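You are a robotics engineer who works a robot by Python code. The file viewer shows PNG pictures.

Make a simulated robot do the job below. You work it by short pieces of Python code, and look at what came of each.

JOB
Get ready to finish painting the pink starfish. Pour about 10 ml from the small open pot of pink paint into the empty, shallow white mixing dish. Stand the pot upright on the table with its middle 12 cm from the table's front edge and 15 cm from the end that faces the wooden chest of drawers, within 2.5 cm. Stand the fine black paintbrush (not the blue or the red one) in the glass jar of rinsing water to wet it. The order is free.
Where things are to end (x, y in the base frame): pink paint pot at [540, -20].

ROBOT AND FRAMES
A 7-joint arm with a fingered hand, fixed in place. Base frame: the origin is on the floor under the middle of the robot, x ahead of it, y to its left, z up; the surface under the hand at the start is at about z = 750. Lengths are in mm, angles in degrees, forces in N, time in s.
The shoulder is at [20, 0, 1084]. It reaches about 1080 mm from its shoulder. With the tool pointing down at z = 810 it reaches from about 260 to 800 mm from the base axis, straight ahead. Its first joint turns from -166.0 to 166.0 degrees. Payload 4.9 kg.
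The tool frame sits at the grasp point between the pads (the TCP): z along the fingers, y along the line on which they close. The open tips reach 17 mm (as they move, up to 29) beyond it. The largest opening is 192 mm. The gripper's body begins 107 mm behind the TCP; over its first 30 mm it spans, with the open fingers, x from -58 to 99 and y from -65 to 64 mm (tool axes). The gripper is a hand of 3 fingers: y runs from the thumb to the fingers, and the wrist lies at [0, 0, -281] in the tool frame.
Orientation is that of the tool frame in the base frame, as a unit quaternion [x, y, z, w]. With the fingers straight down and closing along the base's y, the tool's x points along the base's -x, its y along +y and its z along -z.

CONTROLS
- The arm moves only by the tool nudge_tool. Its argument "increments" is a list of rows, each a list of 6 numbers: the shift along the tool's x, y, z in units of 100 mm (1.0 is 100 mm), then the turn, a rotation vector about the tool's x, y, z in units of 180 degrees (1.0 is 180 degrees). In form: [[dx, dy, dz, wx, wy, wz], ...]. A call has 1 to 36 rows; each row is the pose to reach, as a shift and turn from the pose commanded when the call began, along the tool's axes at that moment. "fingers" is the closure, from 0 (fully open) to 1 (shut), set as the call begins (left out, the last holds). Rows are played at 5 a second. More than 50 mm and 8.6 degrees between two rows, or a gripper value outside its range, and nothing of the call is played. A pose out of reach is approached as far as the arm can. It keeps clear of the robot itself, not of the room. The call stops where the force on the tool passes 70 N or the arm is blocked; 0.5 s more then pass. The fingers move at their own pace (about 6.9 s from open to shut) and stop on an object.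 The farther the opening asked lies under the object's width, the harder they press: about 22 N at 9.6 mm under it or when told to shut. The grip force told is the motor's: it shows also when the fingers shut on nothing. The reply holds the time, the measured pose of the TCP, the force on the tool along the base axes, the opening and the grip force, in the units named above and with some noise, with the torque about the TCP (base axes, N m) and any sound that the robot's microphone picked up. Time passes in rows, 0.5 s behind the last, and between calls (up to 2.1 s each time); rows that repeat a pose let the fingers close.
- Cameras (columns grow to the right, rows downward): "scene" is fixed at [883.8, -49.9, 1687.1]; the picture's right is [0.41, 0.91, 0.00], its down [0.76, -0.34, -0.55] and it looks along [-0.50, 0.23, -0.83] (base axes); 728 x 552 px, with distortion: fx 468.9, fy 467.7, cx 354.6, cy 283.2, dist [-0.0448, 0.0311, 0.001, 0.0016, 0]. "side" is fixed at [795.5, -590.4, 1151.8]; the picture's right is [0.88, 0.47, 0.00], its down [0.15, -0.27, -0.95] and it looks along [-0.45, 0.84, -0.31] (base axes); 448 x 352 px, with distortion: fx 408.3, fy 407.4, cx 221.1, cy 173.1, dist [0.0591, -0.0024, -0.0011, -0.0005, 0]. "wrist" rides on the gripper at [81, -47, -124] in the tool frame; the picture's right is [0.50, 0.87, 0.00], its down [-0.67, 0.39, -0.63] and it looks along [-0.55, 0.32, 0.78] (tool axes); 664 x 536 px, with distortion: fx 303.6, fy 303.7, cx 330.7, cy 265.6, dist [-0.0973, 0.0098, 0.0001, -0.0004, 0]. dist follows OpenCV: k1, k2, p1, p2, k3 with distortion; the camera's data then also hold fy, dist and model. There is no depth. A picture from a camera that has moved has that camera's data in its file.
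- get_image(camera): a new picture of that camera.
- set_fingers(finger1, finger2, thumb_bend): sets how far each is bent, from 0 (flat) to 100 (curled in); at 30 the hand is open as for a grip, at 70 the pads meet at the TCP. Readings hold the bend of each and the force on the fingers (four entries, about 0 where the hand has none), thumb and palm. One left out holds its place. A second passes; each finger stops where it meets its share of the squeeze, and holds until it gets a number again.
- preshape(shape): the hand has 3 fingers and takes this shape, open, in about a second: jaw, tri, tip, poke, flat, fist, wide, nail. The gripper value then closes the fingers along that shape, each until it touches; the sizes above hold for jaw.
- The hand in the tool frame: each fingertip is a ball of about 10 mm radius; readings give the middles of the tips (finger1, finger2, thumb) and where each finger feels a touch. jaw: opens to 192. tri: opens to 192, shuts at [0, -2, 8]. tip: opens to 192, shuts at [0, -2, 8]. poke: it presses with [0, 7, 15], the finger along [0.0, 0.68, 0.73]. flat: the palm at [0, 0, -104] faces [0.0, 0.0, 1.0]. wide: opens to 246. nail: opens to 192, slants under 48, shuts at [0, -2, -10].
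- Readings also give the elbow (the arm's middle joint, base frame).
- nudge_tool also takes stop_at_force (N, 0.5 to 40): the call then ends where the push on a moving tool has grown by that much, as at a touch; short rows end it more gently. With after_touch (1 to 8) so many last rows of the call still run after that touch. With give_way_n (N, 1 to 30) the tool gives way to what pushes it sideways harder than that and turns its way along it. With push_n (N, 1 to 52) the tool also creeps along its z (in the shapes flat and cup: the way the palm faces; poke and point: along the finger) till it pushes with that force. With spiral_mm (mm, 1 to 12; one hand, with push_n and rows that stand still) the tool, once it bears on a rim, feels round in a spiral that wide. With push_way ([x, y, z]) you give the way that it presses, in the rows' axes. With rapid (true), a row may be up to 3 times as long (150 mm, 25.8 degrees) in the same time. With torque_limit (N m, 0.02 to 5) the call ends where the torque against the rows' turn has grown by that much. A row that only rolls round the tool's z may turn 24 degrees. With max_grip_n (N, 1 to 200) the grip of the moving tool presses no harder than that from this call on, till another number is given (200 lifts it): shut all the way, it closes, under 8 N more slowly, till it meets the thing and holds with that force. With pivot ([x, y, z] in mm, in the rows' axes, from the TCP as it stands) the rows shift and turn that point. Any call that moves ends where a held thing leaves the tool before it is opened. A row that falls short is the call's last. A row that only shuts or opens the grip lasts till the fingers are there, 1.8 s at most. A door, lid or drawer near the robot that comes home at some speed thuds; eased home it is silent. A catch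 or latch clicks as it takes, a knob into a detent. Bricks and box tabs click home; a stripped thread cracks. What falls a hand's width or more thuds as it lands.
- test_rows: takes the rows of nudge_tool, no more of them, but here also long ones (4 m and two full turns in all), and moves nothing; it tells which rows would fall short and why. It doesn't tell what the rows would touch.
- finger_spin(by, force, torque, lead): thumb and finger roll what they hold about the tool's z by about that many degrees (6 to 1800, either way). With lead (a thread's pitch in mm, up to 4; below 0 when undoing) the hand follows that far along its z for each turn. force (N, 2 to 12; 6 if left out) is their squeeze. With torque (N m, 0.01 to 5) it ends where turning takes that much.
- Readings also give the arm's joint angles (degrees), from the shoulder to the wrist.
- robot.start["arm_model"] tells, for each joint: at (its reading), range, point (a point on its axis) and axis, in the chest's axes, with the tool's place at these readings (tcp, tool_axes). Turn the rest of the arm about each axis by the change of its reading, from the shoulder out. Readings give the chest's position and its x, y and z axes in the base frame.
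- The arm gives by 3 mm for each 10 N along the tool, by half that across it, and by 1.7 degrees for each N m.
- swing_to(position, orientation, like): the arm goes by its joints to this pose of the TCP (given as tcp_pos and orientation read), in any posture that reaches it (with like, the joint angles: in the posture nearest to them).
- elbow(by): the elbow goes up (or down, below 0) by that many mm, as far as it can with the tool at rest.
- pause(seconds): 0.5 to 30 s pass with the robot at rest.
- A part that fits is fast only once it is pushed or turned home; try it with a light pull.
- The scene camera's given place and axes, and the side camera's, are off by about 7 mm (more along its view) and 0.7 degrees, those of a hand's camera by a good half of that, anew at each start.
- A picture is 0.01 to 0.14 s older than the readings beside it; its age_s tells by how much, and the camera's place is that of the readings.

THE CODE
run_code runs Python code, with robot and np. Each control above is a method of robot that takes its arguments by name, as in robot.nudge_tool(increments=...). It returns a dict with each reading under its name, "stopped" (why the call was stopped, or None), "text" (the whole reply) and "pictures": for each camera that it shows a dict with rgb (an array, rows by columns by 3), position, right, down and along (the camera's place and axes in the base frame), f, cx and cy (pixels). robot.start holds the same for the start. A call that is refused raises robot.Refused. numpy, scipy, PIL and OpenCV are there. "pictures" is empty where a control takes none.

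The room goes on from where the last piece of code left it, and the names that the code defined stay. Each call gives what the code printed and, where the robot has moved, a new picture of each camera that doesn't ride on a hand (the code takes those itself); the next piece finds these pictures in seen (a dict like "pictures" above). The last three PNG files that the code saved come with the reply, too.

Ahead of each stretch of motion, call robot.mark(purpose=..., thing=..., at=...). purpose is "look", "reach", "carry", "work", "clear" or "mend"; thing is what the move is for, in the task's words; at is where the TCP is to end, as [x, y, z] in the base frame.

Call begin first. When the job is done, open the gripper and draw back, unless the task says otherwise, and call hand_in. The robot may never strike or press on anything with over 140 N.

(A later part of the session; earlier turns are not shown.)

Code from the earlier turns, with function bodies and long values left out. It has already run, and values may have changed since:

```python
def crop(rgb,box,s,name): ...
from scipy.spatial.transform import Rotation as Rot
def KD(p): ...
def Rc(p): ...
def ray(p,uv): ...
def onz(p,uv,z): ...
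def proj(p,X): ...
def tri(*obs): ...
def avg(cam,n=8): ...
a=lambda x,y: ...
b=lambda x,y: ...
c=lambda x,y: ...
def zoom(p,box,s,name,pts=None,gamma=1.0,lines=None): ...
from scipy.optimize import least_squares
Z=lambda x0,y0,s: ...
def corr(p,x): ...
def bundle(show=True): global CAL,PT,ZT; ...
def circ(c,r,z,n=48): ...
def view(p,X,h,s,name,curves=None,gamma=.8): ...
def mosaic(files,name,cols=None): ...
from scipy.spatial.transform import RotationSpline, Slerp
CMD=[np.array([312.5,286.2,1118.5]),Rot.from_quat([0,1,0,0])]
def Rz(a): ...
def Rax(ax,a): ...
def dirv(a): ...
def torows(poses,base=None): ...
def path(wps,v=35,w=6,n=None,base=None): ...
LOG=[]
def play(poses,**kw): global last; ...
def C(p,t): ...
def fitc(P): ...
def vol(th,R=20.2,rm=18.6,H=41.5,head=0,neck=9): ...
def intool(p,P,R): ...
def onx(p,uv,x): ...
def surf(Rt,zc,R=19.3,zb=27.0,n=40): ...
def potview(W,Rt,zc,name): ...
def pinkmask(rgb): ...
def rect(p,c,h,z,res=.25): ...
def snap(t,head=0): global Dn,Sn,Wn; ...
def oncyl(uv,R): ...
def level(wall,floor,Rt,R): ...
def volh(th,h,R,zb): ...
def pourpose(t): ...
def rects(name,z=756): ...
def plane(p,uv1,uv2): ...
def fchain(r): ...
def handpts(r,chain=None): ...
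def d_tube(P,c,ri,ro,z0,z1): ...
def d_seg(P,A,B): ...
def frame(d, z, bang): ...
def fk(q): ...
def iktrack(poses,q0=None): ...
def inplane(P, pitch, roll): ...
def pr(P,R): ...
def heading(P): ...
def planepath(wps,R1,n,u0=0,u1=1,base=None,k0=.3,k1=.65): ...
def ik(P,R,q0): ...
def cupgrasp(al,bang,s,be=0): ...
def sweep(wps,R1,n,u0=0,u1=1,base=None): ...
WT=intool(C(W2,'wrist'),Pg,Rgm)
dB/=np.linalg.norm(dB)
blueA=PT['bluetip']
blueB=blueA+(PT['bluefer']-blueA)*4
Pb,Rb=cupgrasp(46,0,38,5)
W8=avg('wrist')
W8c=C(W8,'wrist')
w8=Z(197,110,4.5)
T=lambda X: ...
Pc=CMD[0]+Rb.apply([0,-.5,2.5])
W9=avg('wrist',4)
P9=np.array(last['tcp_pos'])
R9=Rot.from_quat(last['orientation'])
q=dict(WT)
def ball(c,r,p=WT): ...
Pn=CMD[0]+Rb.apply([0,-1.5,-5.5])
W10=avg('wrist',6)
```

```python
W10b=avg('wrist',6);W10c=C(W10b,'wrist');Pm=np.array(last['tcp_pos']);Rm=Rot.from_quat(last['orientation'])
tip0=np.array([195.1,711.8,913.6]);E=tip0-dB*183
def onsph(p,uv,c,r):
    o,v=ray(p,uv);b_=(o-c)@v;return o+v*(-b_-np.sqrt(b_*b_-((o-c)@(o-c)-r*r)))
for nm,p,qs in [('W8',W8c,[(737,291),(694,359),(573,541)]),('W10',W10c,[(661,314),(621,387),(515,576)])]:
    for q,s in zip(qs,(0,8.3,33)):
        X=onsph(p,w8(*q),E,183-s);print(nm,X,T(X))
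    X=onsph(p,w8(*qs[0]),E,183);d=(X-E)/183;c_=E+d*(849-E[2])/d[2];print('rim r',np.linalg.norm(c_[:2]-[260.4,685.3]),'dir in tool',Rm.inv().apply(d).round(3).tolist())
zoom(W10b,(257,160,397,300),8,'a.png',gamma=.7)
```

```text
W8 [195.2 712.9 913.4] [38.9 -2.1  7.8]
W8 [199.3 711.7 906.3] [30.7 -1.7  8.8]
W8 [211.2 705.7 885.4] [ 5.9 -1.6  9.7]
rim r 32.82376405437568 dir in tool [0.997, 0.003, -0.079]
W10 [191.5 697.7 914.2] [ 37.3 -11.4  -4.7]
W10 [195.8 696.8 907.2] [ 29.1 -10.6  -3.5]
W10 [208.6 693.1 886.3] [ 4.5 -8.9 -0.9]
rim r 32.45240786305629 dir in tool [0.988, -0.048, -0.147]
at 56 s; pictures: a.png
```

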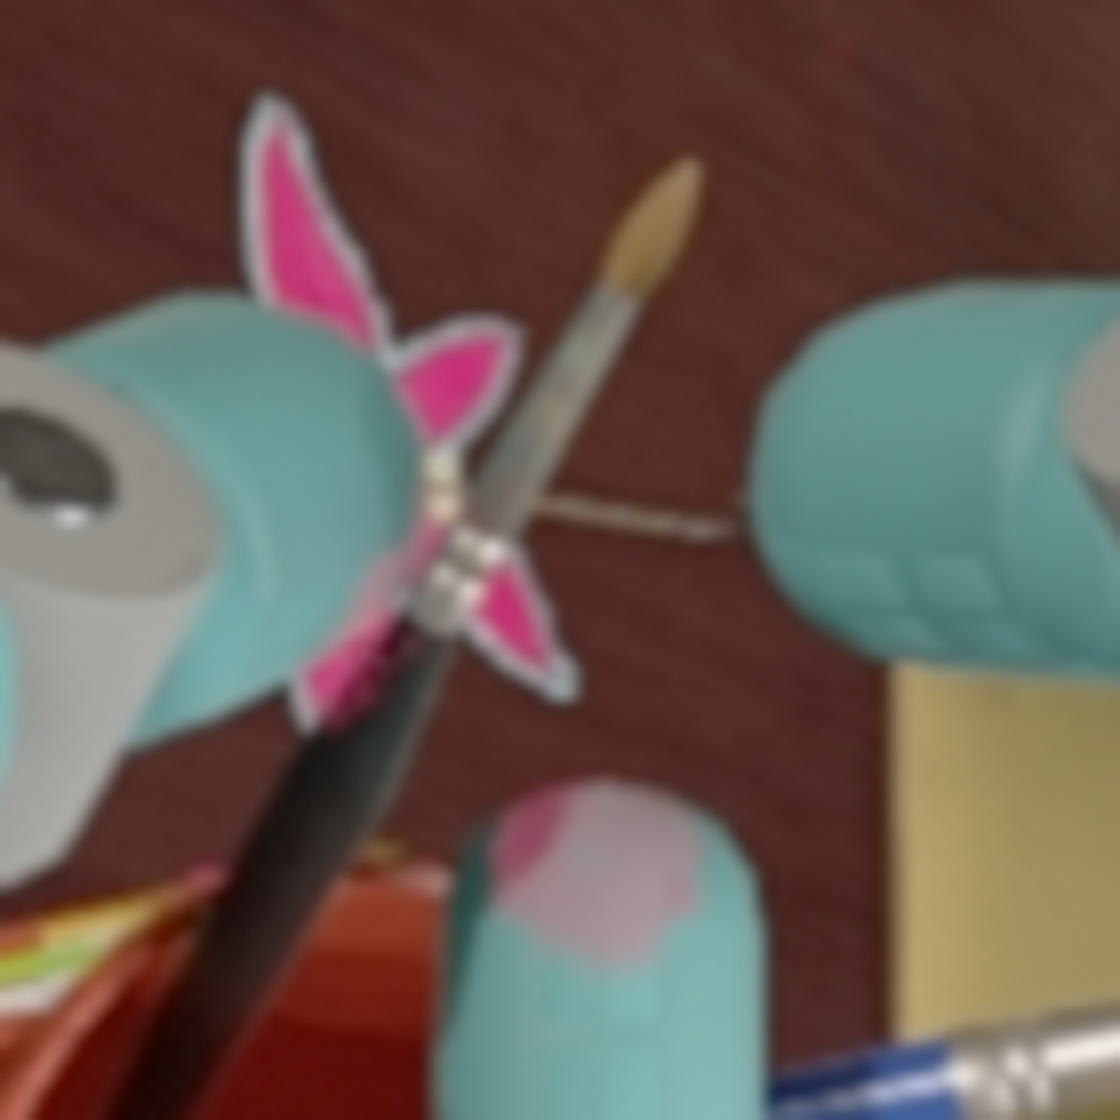

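```python
tipB=np.array([191.5,697.7,914.2]);dB=(tipB-E)/np.linalg.norm(tipB-E);cup=np.array([260.4,685.3,849])
for al in (45,50,55,60):
  for s in (38,42,45):
    P,R=cupgrasp(al,0,s,0);o=[]
    for r_ in (11,22):
        H=handpts(r_);X=P+R.apply(H[:,:3]);o+=[(d_tube(X,cup,37,40.3,750,849)-H[:,3]).min(),(d_seg(X,blueA,blueB)-H[:,3]-4).min()]
    print(al,s,np.array(o),T(P),np.degrees((Rm.inv()*R).as_rotvec()))
```

```text
45 38 [ 3.3 24.3  1.4 19.3] [-1.1 -4.4 -6.5] [ 6.4  8.3 -3.3]
45 42 [-0.2 22.1 -1.8 16.8] [-5.1 -4.2 -5.9] [ 6.4  8.3 -3.3]
45 45 [-2.8 20.4 -4.  15. ] [-8.1 -4.  -5.4] [ 6.4  8.3 -3.3]
50 38 [ 4.1 22.1  1.9 17.4] [-1.  -3.7 -6. ] [11.4  8.2 -3.6]
50 42 [ 0.4 20.  -1.5 15.1] [-5.  -3.5 -5.4] [11.4  8.2 -3.6]
50 45 [-2.2 18.4 -3.8 13.2] [-8.  -3.4 -5. ] [11.4  8.2 -3.6]
55 38 [ 4.7 19.5  2.3 15.3] [-0.9 -3.1 -5.5] [16.4  8.  -4. ]
55 42 [ 0.9 17.6 -1.2 13. ] [-4.9 -3.  -4.9] [16.4  8.  -4. ]
55 45 [-1.8 16.2 -3.7 11.3] [-7.8 -2.8 -4.4] [16.4  8.  -4. ]
60 38 [ 5.  17.   2.3 13.1] [-0.8 -2.6 -4.9] [21.4  7.8 -4.3]
60 42 [ 1.2 15.  -1.1 10.9] [-4.8 -2.4 -4.3] [21.4  7.8 -4.3]
60 45 [-1.7 13.7 -3.7  9.3] [-7.7 -2.3 -3.9] [21.4  7.8 -4.3]
at 56 s; pictures: none, as the robot has not moved
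```

```python
Pb,Rb=cupgrasp(45,0,38,2);Pb=Pb+Rb.apply([0,-.5,0])
robot.mark(purpose='mend',thing='fine black paintbrush',at=Pb.tolist())
r=play(path([(Pb+[.3,.3,1.0],Rb)],n=4))
W11=avg('wrist',6);W11c=C(W11,'wrist');Pm=np.array(last['tcp_pos']);Rm=Rot.from_quat(last['orientation'])
zoom(W11,(197,110,457,370),4.5,'a.png',pts=proj(W11c,[tipB,tipB-33*dB,tipB-70*dB]))
print([T(tipB-s*dB) for s in (26,38,50)])
```

```text
time: 57.5
tcp_pos: [215.6, 688.4, 886.8]
orientation: [0.294, 0.778, 0.38, -0.404]
force: [0.2, 0.7, -0.2]
wrist_torque: [0.04, -0.02, 0.0]
finger_gap: 25.3
finger_force: 0.1
shape: jaw
bend: [65.0, 65.0, 65.0]
finger forces: [0.1, 0.0, 0.1, 0.0, 0.1, 0.1]
fingertips: [[19.1, 10.8, 8.3], [-18.8, 11.1, 6.7], [0.0, -21.6, 8.2]]
joint angles: [-55.5, 28.4, 30.2, 74.3, 91.9, 53.4, -60.1]
elbow: [167.3, 212.9, 1302.4]
joints allow a turn about the tool's z of: [230.0, -120.0]
chest position: [-0.1, 0.2, 1083.6]
chest axes: [[1.0, 0.0, 0.0], [0.0, 1.0, -0.0001], [0.0, 0.0001, 1.0]]
rows 4 err [-0.8 -0.4  0.1] 0.03
[array([10.8, -3.7,  7.9]), array([-1.2, -3.7,  8.3]), array([-13.1,  -3.7,   8.7])]
at 57 s; pictures: scene, side, a.png
```

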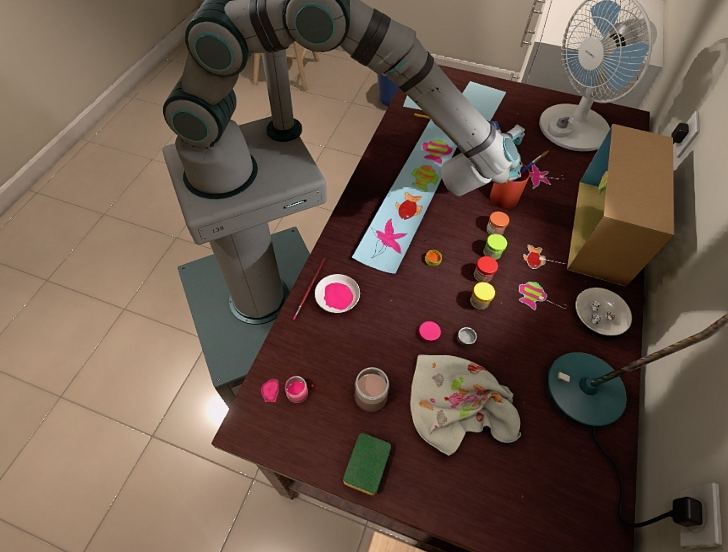

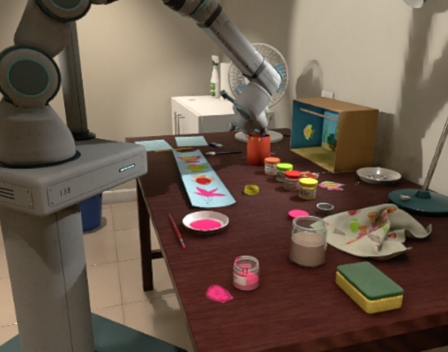

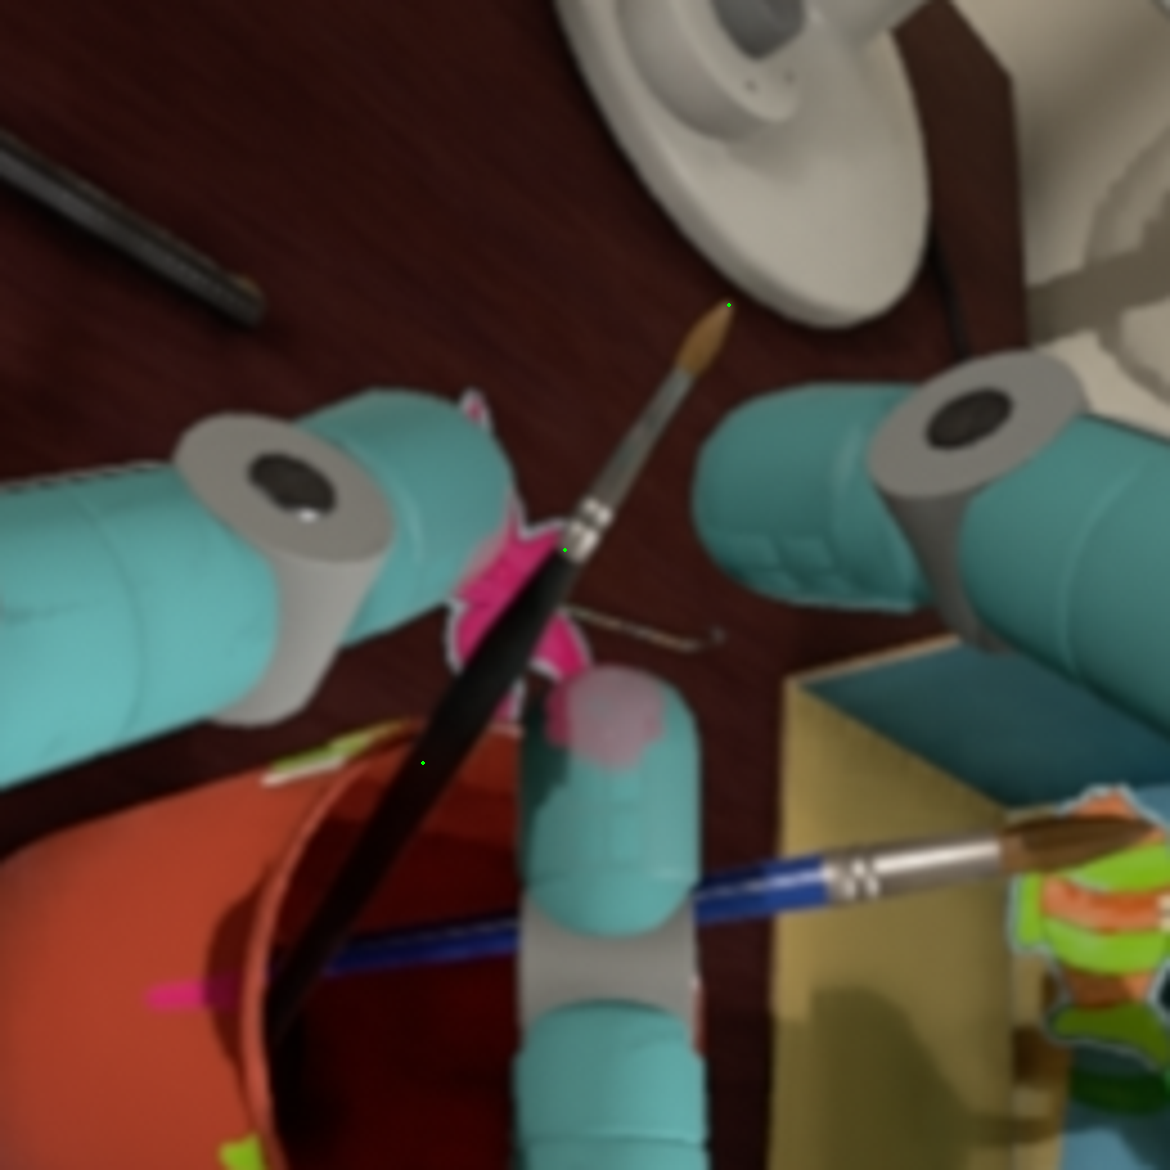

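```python
robot.mark(purpose='reach',thing='fine black paintbrush',at=Pb.tolist())
r=play([tuple(CMD)],fingers=1.0,max_grip_n=3)
W12=avg('wrist',4);zoom(W12,(197,110,457,370),4.5,'a.png',pts=proj(W11c,[tipB,tipB-33*dB,tipB-70*dB]))
```

```text
time: 58.7
tcp_pos: [215.5, 688.5, 887.1]
orientation: [0.295, 0.778, 0.38, -0.404]
force: [0.2, -0.6, 0.7]
mean force: [0.48, 0.24, 0.13]
wrist_torque: [0.0, 0.03, 0.01]
finger_gap: 7.9
finger_force: 2.8
shape: jaw
bend: [71.0, 69.0, 68.0]
finger forces: [0.1, 0.7, 0.0, 0.0, 0.4, 0.0]
fingertips: [[7.0, 4.1, 6.7], [-11.9, 6.6, 7.2], [-0.2, -13.2, 6.2]]
touch: [-, [-7.0, 1.9, 8.9], [-0.2, -4.3, 10.1]]
joint angles: [-55.5, 28.4, 30.2, 74.3, 92.0, 53.4, -60.1]
elbow: [167.3, 212.9, 1302.4]
joints allow a turn about the tool's z of: [230.0, -120.0]
chest position: [-0.1, 0.2, 1083.6]
chest axes: [[1.0, 0.0, 0.0], [0.0, 1.0, -0.0001], [0.0, 0.0001, 1.0]]
rows 1 err [-0.9 -0.3  0.4] 0.13
at 59 s; pictures: scene, side, a.png
```

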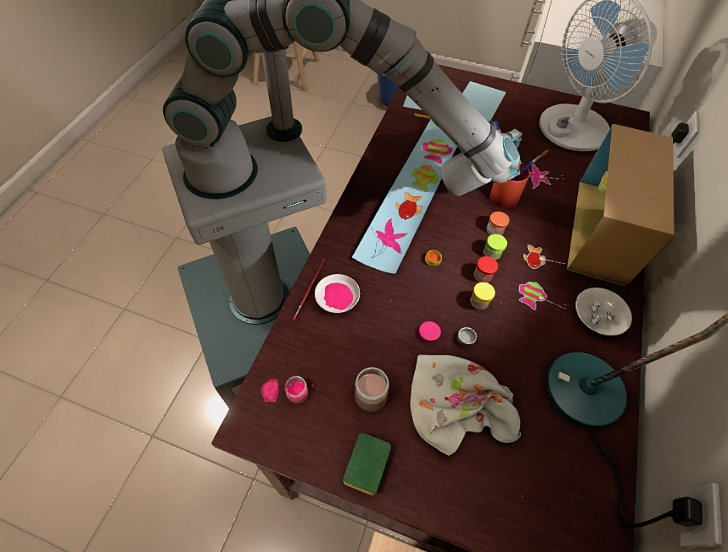

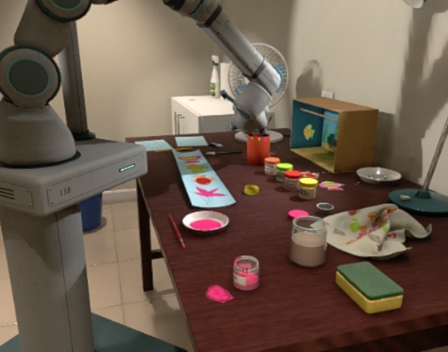

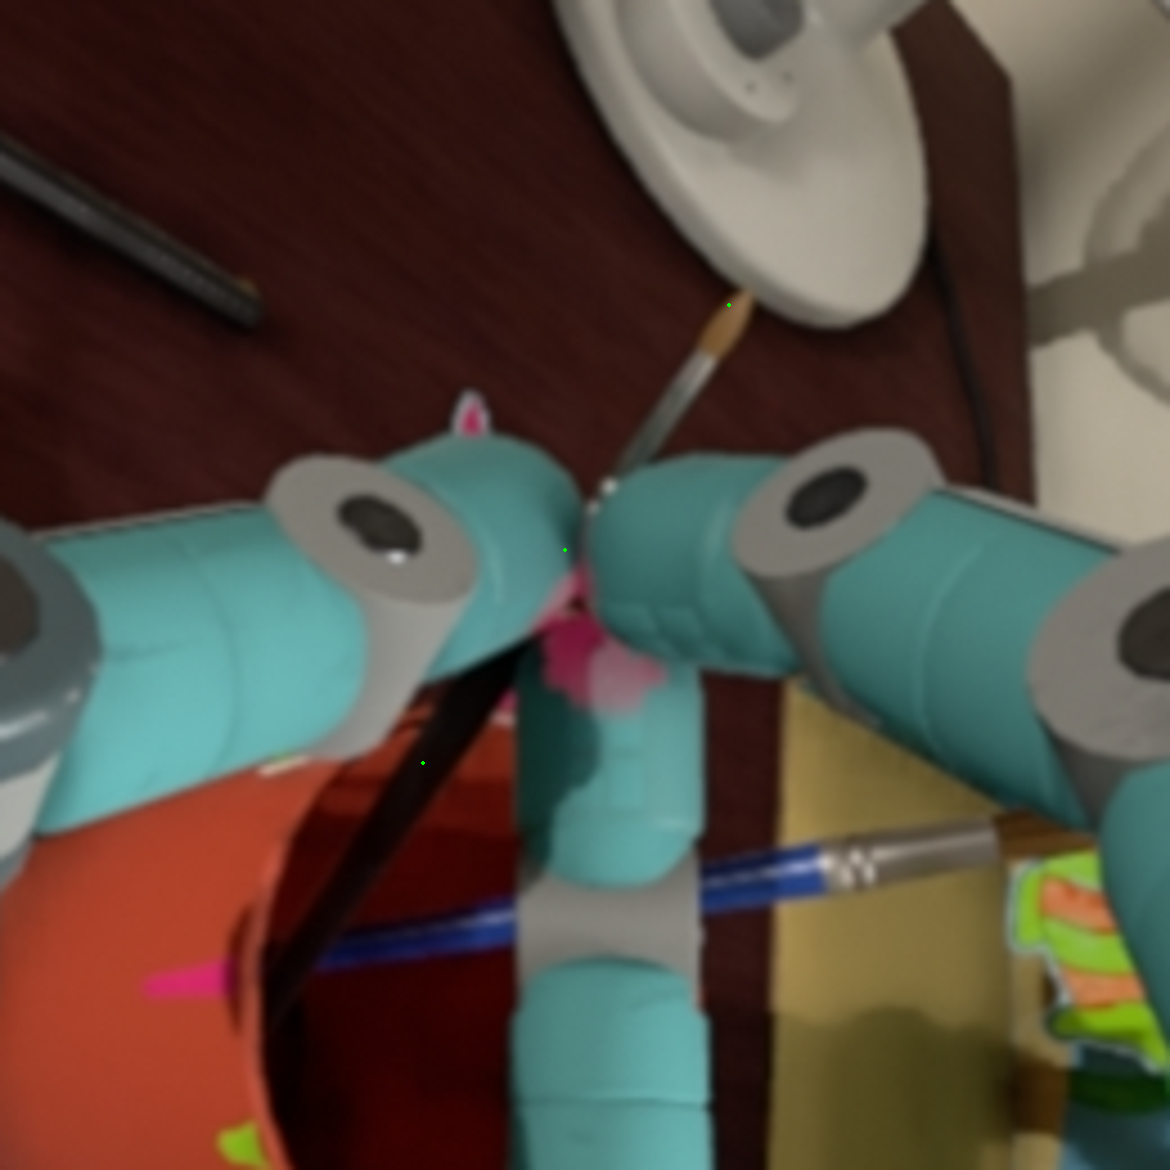

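```python
r=robot.pause(seconds=0.5);print(r['text'])
W13=avg('wrist',4);zoom(W13,(197,110,457,370),4.5,'a.png',pts=proj(W11c,[tipB,tipB-33*dB,tipB-70*dB]))
```

```text
time: 59.3
tcp_pos: [215.5, 688.5, 887.0]
orientation: [0.295, 0.778, 0.38, -0.404]
force: [-0.1, -0.1, 0.6]
mean force: [0.17, 0.12, -0.17]
wrist_torque: [-0.01, -0.01, 0.01]
finger_gap: 0.9
finger_force: 0.0
shape: jaw
bend: [70.0, 69.0, 70.0]
finger forces: [0.0, 0.1, 0.1, 0.1, 0.1, 0.0]
fingertips: [[7.1, 4.8, 7.5], [-9.6, 7.1, 7.8], [0.8, -11.0, 7.9]]
joint angles: [-55.5, 28.4, 30.2, 74.3, 92.0, 53.4, -60.1]
elbow: [167.3, 212.9, 1302.4]
chest position: [-0.1, 0.2, 1083.6]
chest axes: [[1.0, 0.0, 0.0], [0.0, 1.0, -0.0001], [0.0, 0.0001, 1.0]]
at 59 s; pictures: scene, side, a.png
```

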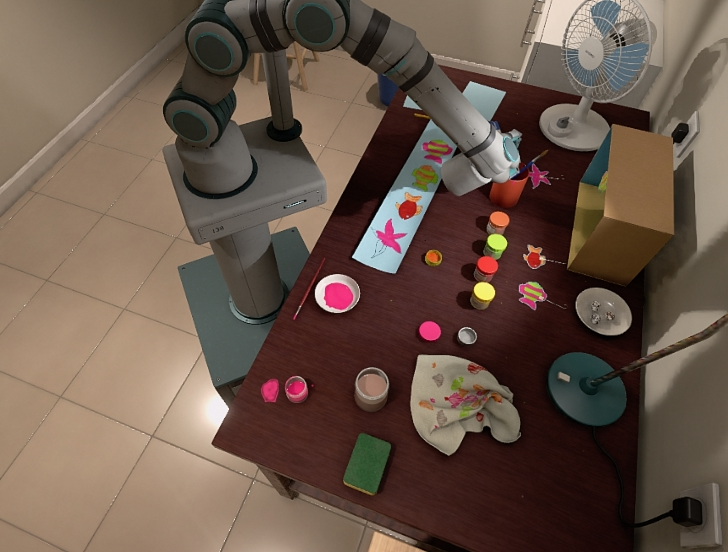

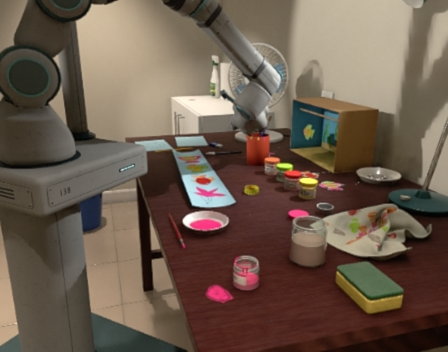

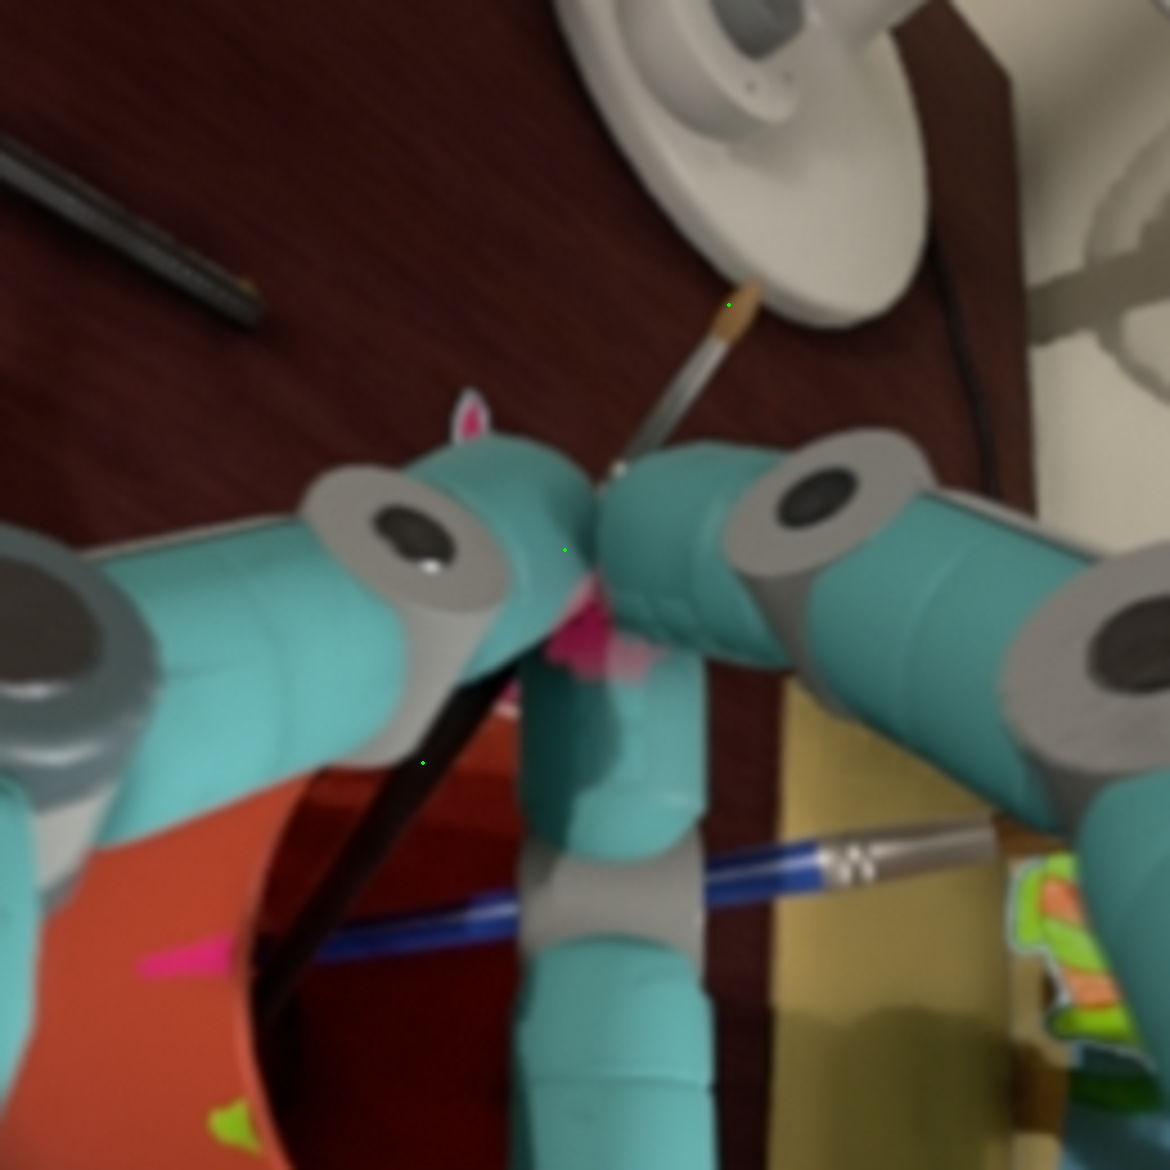

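```python
W14=avg('wrist',4);W14c=C(W14,'wrist')
zoom(W14,(197,110,457,370),4.5,'a.png')
X=onsph(W14c,w8(760,279),E,183);print(X,T(X));tipB=X;dB=(tipB-E)/183
def minrot(R,z):
    z0=R.apply([0,0,1]);z=np.array(z,float);z/=np.linalg.norm(z);ax=np.cross(z0,z)
    return Rax(ax,np.degrees(np.arctan2(np.linalg.norm(ax),z0@z)))*R
CH=np.array([0,0.3,7.5])
jar=np.array([606.4,116.7,826.5])
def zdir(az,phi): return dirv(az)*np.cos(np.radians(phi))+[0,0,-np.sin(np.radians(phi))]
def framez(z,upang):
    z=np.array(z,float);u=np.array([0,0,1.])-z*z[2];u/=np.linalg.norm(u);return frame(u,z,upang)
for mis in (0,5,10):
    z=Rax(np.cross(-dB,[0,0,-1]),mis).apply(-dB);R=minrot(CMD[1],z);P=tipB-38*dB-R.apply(CH);pre=P+58*dB
    ps=sweep([pre],R,12)+[(P,R)]
    print(mis,iktrack(ps)[[3,5,7,-2,-1]].round().tolist(),robot.test_rows(increments=torows(ps))['text'].split('\n')[0])
q1=iktrack(ps)[-1]
for up in (30,-90,150):
    Rj=framez(zdir(-75,6),up);Pj=jar-dirv(-75)*52+[0,0,8]
    p2=sweep([[260,680,1010],[450,400,950],Pj],Rj,16,base=(P,R));q2=iktrack(p2,q1);print(up,round(np.degrees((Rj*R.inv()).magnitude())),q2[[4,8,12,-1]].round().tolist())
    for up2 in (30,-90,-30,90,-150):
        Rk=framez(zdir(105,18),up2);Pk=jar+dirv(-75)*65+[0,0,6]
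        p3=path([(jar+[0,0,60],minrot(Rj,[0,0,-1])),(Pk,Rk)],n=12,base=(Pj,Rj));print('   ',up2,round(np.degrees((Rk*Rj.inv()).magnitude())),iktrack(p3,q2[-1])[-1].round())
```

```text
[190.  711.9 910.7] [36.7  1.5 20.7]
0 [[-68.0, 23.0, 20.0, 83.0, 61.0, 29.0, -23.0], [-81.0, 25.0, 14.0, 85.0, 1.0, 29.0, 41.0], [-88.0, 36.0, 10.0, 71.0, -21.0, 54.0, 64.0], [-93.0, 65.0, -2.0, 40.0, -29.0, 91.0, 65.0], [-91.0, 63.0, 2.0, 46.0, -30.0, 84.0, 67.0]] would fall short: row 10, 11, 12, 13 (row 10: the arm would meet the robot's body; short by 9.0 mm and 10.0 degrees; another posture of the arm reaches the last pose)
5 [[-68.0, 23.0, 20.0, 82.0, 61.0, 31.0, -25.0], [-80.0, 25.0, 14.0, 83.0, 8.0, 31.0, 32.0], [-87.0, 36.0, 10.0, 71.0, -16.0, 54.0, 57.0], [-92.0, 62.0, -1.0, 43.0, -25.0, 88.0, 61.0], [-90.0, 60.0, 3.0, 48.0, -25.0, 81.0, 62.0]] would fall short: row 10, 11, 12, 13 (row 10: the arm would meet the robot's body; short by 4.0 mm and 4.0 degrees; another posture of the arm reaches the last pose)
10 [[-67.0, 24.0, 21.0, 81.0, 62.0, 33.0, -26.0], [-78.0, 26.0, 14.0, 81.0, 14.0, 33.0, 25.0], [-85.0, 36.0, 10.0, 70.0, -10.0, 53.0, 50.0], [-90.0, 59.0, 0.0, 44.0, -21.0, 85.0, 56.0], [-88.0, 58.0, 4.0, 49.0, -21.0, 78.0, 57.0]] would fall short: row 10, 11, 12, 13 (row 10: the arm would meet the robot's body; short by 3.0 mm and 3.0 degrees; another posture of the arm reaches the last pose)
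30 162 [[-87.0, 45.0, 7.0, 61.0, -42.0, 84.0, 91.0], [-74.0, 34.0, 24.0, 82.0, -62.0, 91.0, 155.0], [-50.0, 46.0, 78.0, 2.0, -68.0, 108.0, 172.0], [-40.0, 118.0, -9.0, 2.0, -73.0, 115.0, 172.0]]
    30 180 [ 19.  57. -12. 135. 115.  61. 172.]
    -90 159 [ 14.  81. -20.  61.  59. 103.  49.]
    -30 168 [ 14.  82. -21.  61.  59. 103. -11.]
    90 168 [ 20.  64. -12.  99.  72.  82. 172.]
    -150 156 [ 14.  79. -15.  59.  59. 103. 109.]
-90 104 [[-80.0, 78.0, -12.0, 21.0, -19.0, 114.0, 24.0], [-64.0, 61.0, -4.0, 57.0, -30.0, 110.0, -7.0], [-49.0, 63.0, 5.0, 72.0, -53.0, 102.0, -26.0], [-44.0, 67.0, 7.0, 73.0, -62.0, 100.0, -29.0]]
    30 159 [ 14.  73.  -3.  52.  59. 103. -71.]
    -90 180 [  20.   54.   46.   30. -127. -103. -140.]
    -30 168 [ 14.  73.  -4.  53.  59. 103. -11.]
    90 156 [  14.   72.   -2.   52.   59.  103. -131.]
    -150 168 [  11.  112.  -26.    2.   75.  115. -172.]
150 80 [[-84.0, 67.0, -5.0, 35.0, -30.0, 104.0, 54.0], [-70.0, 45.0, 11.0, 71.0, -43.0, 97.0, 72.0], [-51.0, 55.0, 17.0, 72.0, -58.0, 98.0, 87.0], [-44.0, 63.0, 17.0, 66.0, -62.0, 100.0, 90.0]]
    30 159 [ 14.  68.   9.  45.  59. 103. -70.]
    -90 159 [ 14.  70.   4.  48.  59. 103.  50.]
    -30 156 [ 14.  69.   6.  47.  59. 103. -10.]
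    90 168 [  14.   66.   14.   41.   59.  104. -129.]
    -150 168 [ 14.  71.   2.  49.  59. 103. 109.]
at 59 s; pictures: scene, side, a.png
```

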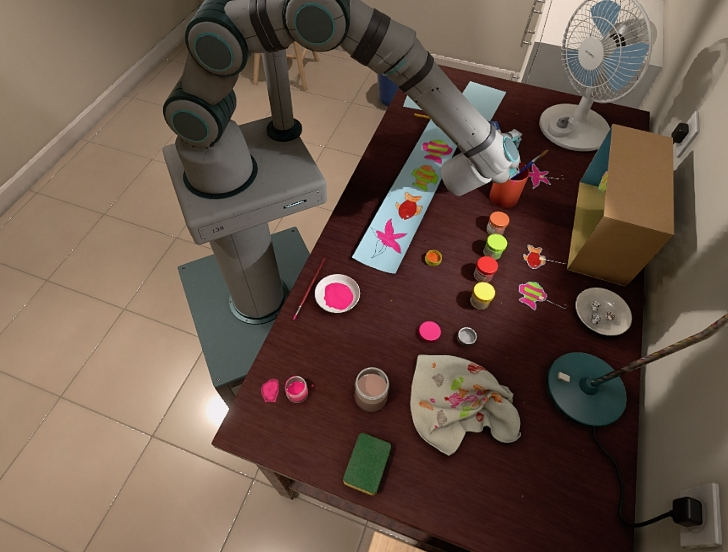

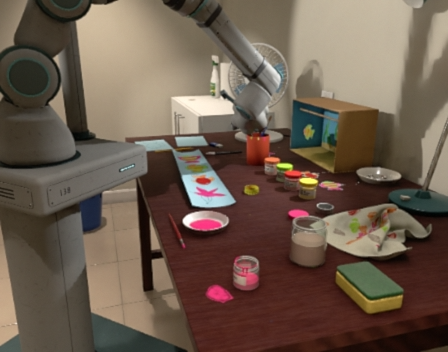

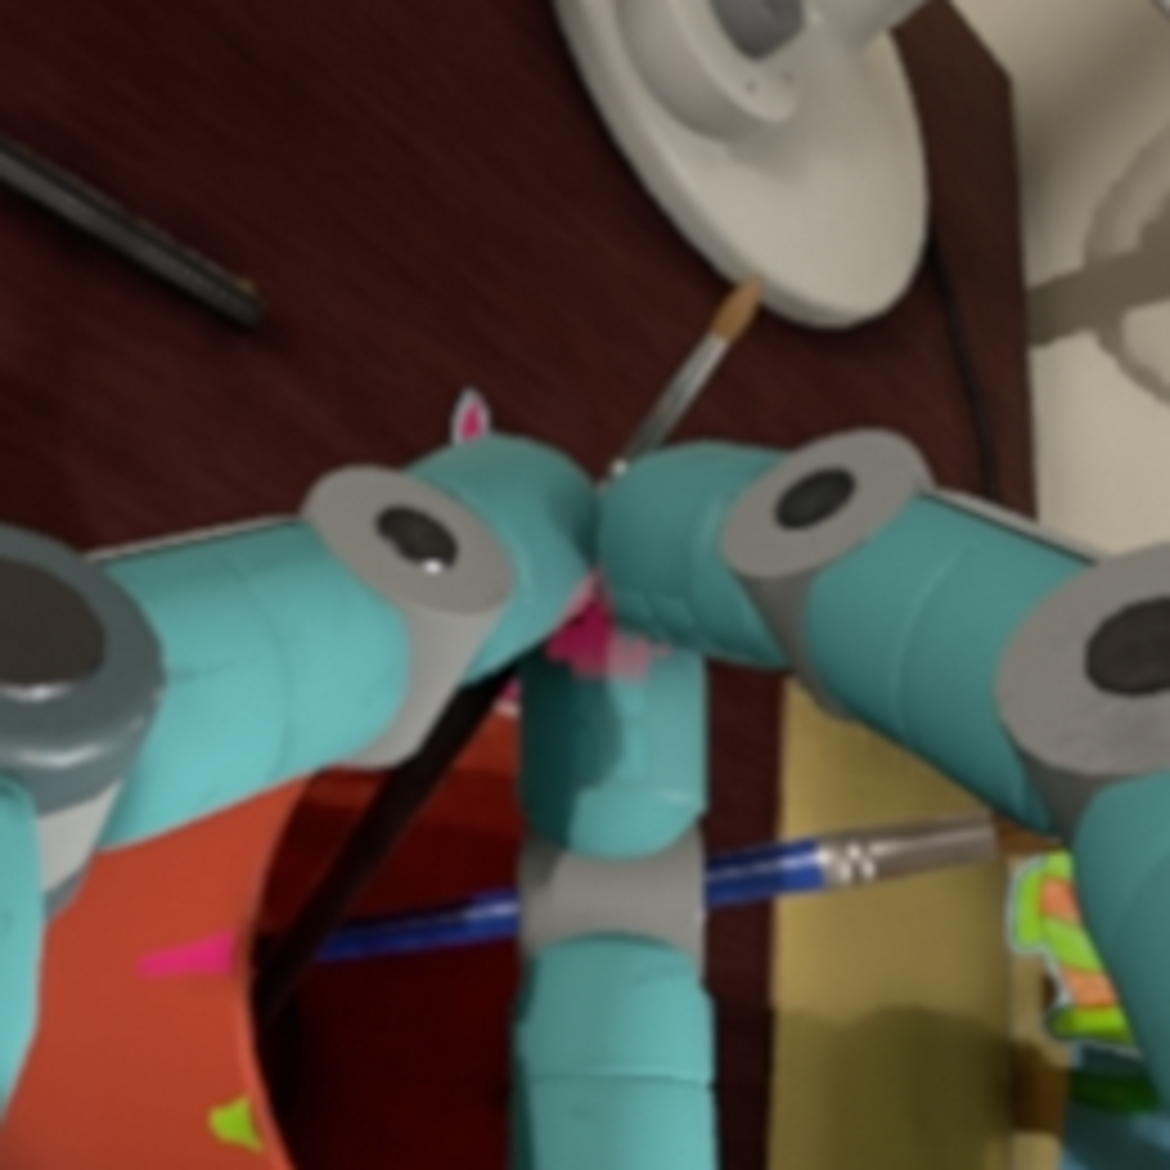

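```python
sm=lambda u:np.clip(u,0,1)**2*(3-2*np.clip(u,0,1))
cup=np.array([258.5,686.5,849])
G=tipB-42*dB;z=Rax(np.cross(-dB,[0,0,-1]),16).apply(-dB);Rc1=minrot(CMD[1],z)*Rz(20)
g0=CMD[1].inv().apply(G-CMD[0]);f=Slerp([0,1],Rot.concatenate([CMD[1],Rc1]));n=20;ps=[]
for i in range(n):
    u=(i+1)/n;R=f(sm((u-.1)/.9));g=g0+(np.array([0,-4,8])-g0)*sm((u-.1)/.4)+(CH-[0,-4,8])*sm((u-.6)/.4);ps.append((G-R.apply(g),R))
for i,(P,R) in enumerate(ps):
    H=handpts(min(9.5+(i+1)*2.8,29));X=P+R.apply(H[:,:3]);print(i,np.array([(d_tube(X,cup,37,40.3,750,849)-H[:,3]).min(),(d_seg(X,blueA,blueB)-H[:,3]-4).min(),(d_seg(X,tipB,E)-H[:,3]-2.3).min()]))
print(iktrack(ps)[1::2]);print(robot.test_rows(increments=torows(ps))['text'])
print('lean side in tool',Rc1.inv().apply(dB).round(2).tolist(),max(np.degrees((ps[i][1].inv()*ps[i+1][1]).magnitude()) for i in range(n-1)))
```

```text
0 [ 6.2 25.4  0.8]
1 [ 5.8 24.2  1.6]
2 [ 6.  22.8  2.3]
3 [ 7.3 21.   2.3]
4 [ 9.7 19.   2.4]
5 [10.9 16.8  3.5]
6 [10.6 14.6  5.9]
7 [11.1 14.7  7.2]
8 [12.2 15.2  7.9]
9 [14.  16.7  9. ]
10 [16.1 18.9 10.3]
11 [18.1 21.4 11.8]
12 [19.8 24.  12.5]
13 [21.3 26.6 13. ]
14 [22.4 29.2 13.6]
15 [23.4 31.5 14.3]
16 [24.2 33.5 15.1]
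17 [24.2 35.1 15.5]
18 [23.4 36.1 15.5]
19 [23.1 36.4 15.5]
[[-55.5  28.7  30.2  74.1  91.9  53.6 -60. ]
 [-56.6  27.7  29.4  74.9  90.1  50.5 -57.2]
 [-59.8  25.8  26.9  77.   83.5  42.4 -47.9]
 [-65.4  25.4  21.6  79.7  67.5  32.5 -27.8]
 [-72.7  27.3  15.1  82.5  37.3  26.8   7.5]
 [-78.4  30.4  12.2  81.    7.3  32.4  41.7]
 [-82.   36.6   9.7  73.9  -7.   45.8  58.9]
 [-84.3  45.    6.4  64.6 -12.8  59.9  66.3]
 [-85.7  52.6   3.5  56.2 -15.2  70.7  69.4]
 [-86.1  56.1   2.2  52.4 -15.9  75.   70.2]]
every row is in reach
fingertips at the last pose, as now bent (base frame): [[213.0, 711.0, 874.0], [220.0, 696.0, 878.0], [201.0, 699.0, 872.0]]
lean side in tool [0.19, -0.2, -0.96] 6.790028431323335
at 59 s; pictures: scene, side
```

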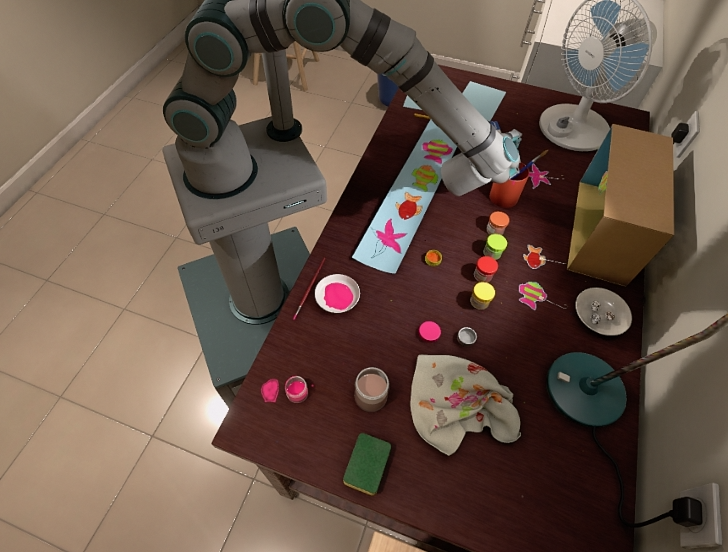

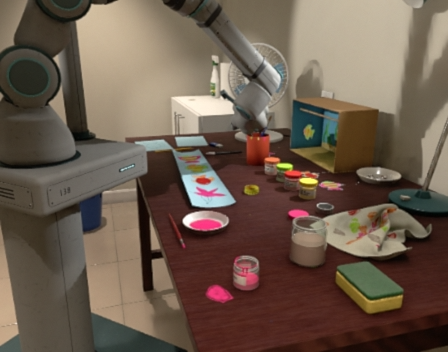

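```python
Rc1=minrot(CMD[1],z);f=Slerp([0,1],Rot.concatenate([CMD[1],Rc1]));ps=[]
for i in range(n):
    u=(i+1)/n;R=f(sm((u-.1)/.9));g=g0+(np.array([0,-4,8])-g0)*sm((u-.15)/.4)+(CH-[0,-4,8])*sm((u-.6)/.4);ps.append((G-R.apply(g),R))
t_=robot.test_rows(increments=torows(ps))['text'];assert t_.startswith('every'),t_
robot.mark(purpose='mend',thing='fine black paintbrush',at=ps[-1][0].tolist())
r=play(ps,fingers=0.8,max_grip_n=10)
W15=avg('wrist',6);W15c=C(W15,'wrist');S15=avg('scene');D15=avg('side');Pm=np.array(last['tcp_pos']);Rm=Rot.from_quat(last['orientation'])
zoom(W15,(197,110,457,370),4.5,'a.png',pts=proj(W15c,[tipB,tipB-33*dB,tipB-70*dB,E]))
cv=[[tipB,tipB-33*dB,tipB-70*dB]]
print(view(C(S15,'scene'),G,36,10,'t0.bmp',cv),view(C(D15,'side'),G,36,10,'t1.bmp',cv));mosaic(['t0.bmp','t1.bmp'],'b.png')
```

```text
time: 64.2
tcp_pos: [208.3, 705.3, 882.5]
orientation: [0.411, 0.901, 0.01, 0.139]
force: [-0.1, 0.7, 0.1]
wrist_torque: [-0.03, 0.0, -0.02]
finger_gap: 37.6
finger_force: 0.0
shape: jaw
bend: [62.0, 62.0, 62.0]
finger forces: [0.1, 0.1, 0.0, 0.0, 0.0, 0.1]
fingertips: [[25.0, 13.4, 7.4], [-25.4, 15.1, 8.1], [-0.1, -28.5, 7.6]]
joint angles: [-86.1, 55.3, 3.2, 52.1, -15.9, 74.7, 50.1]
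elbow: [41.2, 320.5, 1249.2]
joints allow a turn about the tool's z of: [120.0, -220.0]
chest position: [-0.1, 0.3, 1083.6]
chest axes: [[1.0, 0.0, 0.0], [0.0, 1.0, -0.0001], [0.0, 0.0001, 1.0]]
rows 20 err [-0.3  1.2  0.2] 0.45
(np.int64(476), np.int64(113), 10) (np.int64(212), np.int64(89), 10)
at 64 s; pictures: scene, side, a.png, b.png
```

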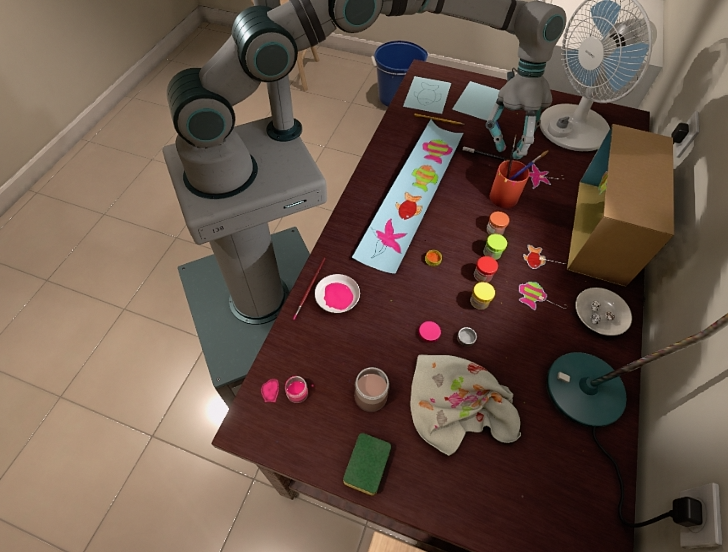

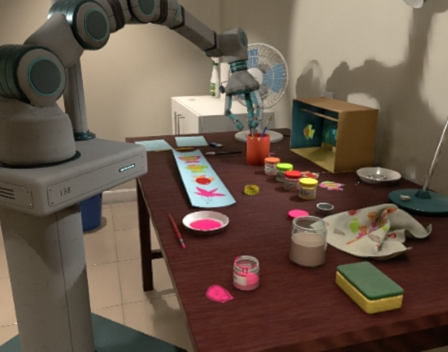

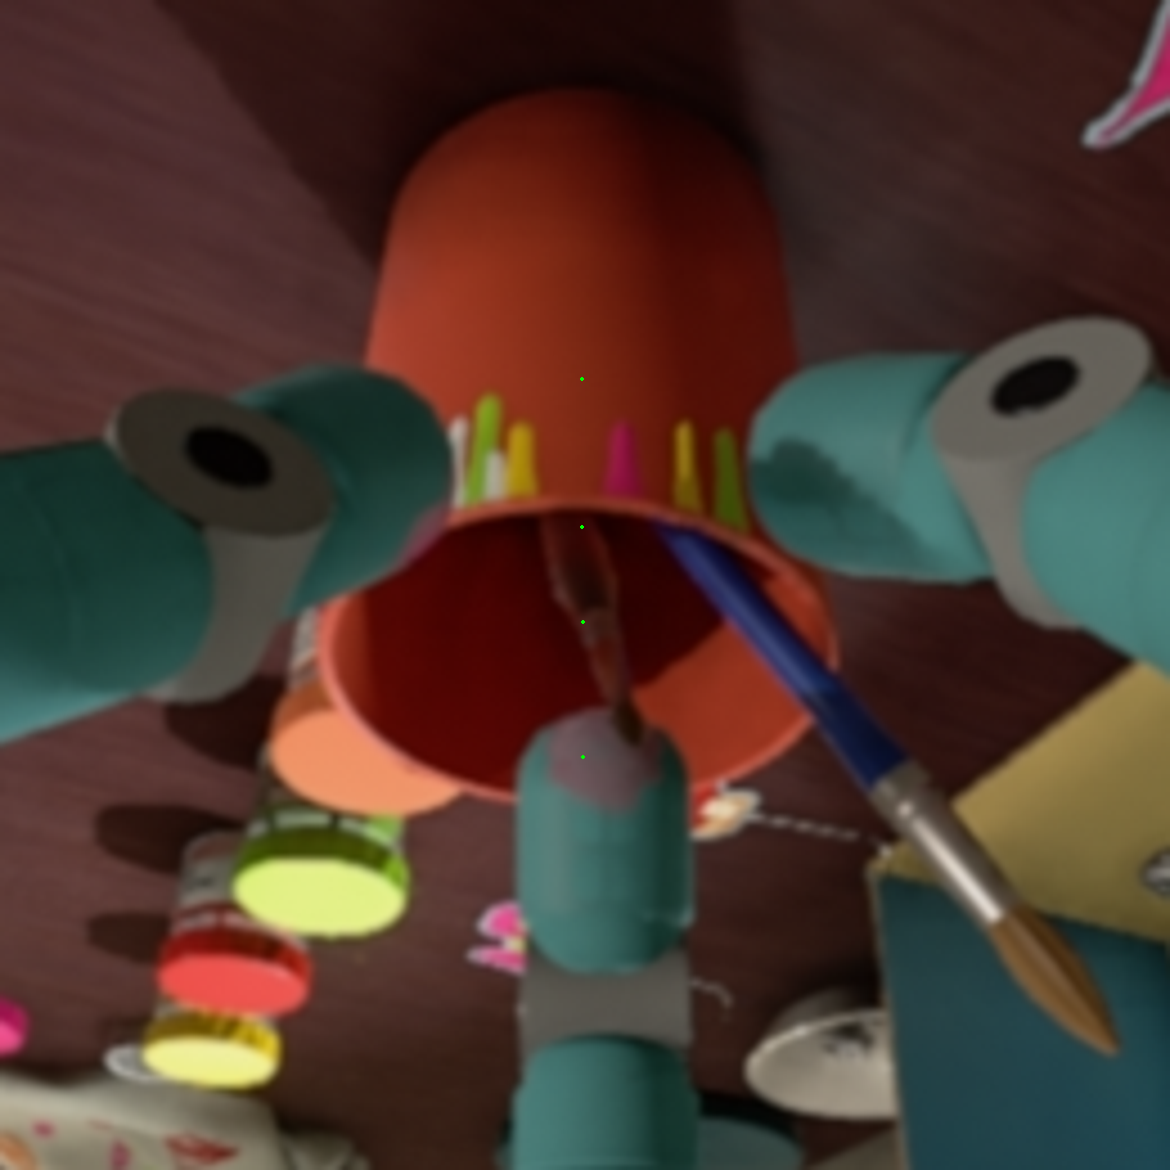

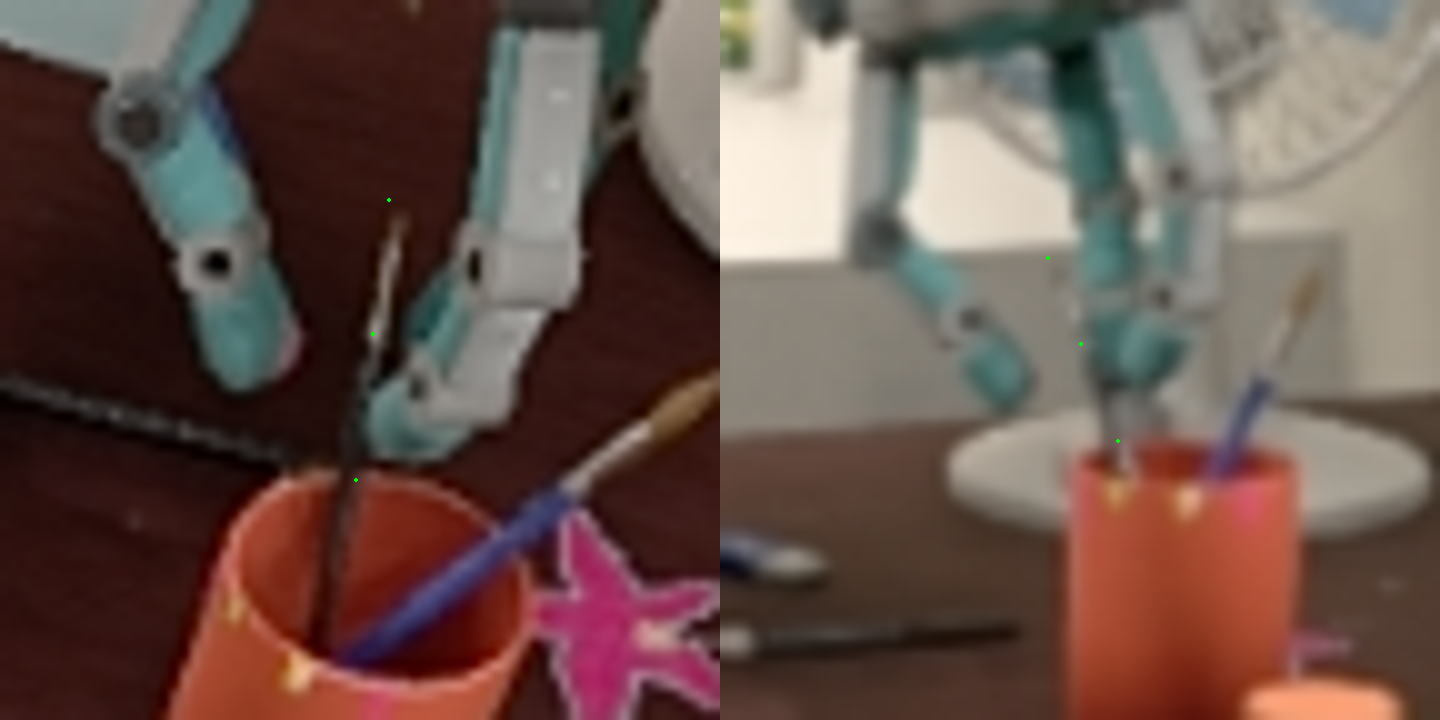

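```python
S15c=C(S15,'scene');s15=Z(476,113,10)
X,e=tri((S15c,s15(401,214)),(W15c,w8(637,746)));print(X,e,T(X))
X2,e=tri((S15c,s15(375,347)),(W15c,w8(597,622)));print(X2,e,T(X2),np.linalg.norm(X-X2))
o1,n1=plane(S15c,s15(401,214),s15(316,640));o2,n2=plane(W15c,w8(637,746),w8(566,520))
d=np.cross(n1,n2);print(np.linalg.norm(d));d=d/np.linalg.norm(d)*np.sign(d[2]);print(d.round(3).tolist(),((X-X2)/np.linalg.norm(X-X2)).round(3).tolist())
# foot: in the wrist plane, 180 from the tip, on the cup floor
s_=least_squares(lambda q:[(np.r_[q,755]-o2)@n2,np.linalg.norm(np.r_[q,755]-X)-180],[280,670]);E2=np.r_[s_.x,755];print(E2,(E2-o1)@n1)
d=(X-E2)/180;print([T(X-s*d) for s in (35,42,50)])
print('cup',fitc([onz(W15c,w8(*q),848) for q in [(319,650),(839,640),(570,495),(470,510),(700,520),(370,740),(480,795),(760,765),(350,585)]]))
print('blue',tri((S15c,s15(563,496)),(W15c,w8(893,780))),PT['bluefer'])
```

```text
[193.3 714.9 908. ] [0.6, 0.6] [ 10.3  -1.3 -29.3]
[208.9 705.5 880.6] [0.5, 0.5] [0.2 0.3 2. ] 32.90872026446144
0.6415911856838727
[-0.471, 0.286, 0.834] [-0.474, 0.287, 0.832]
[273.4 664.  755. ] 2.6137868200111094
[array([ 0.4, -0.3,  4.3]), array([-1.5, -0.1, 11. ]), array([-3.8,  0.1, 18.7])]
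cup (array([259.9, 684.5]), np.float64(39.55))
blue (array([265.8, 727.6, 871. ]), [1.7, 1.7]) [267.5 726.6 873.2]
at 64 s; pictures: none, as the robot has not moved
```

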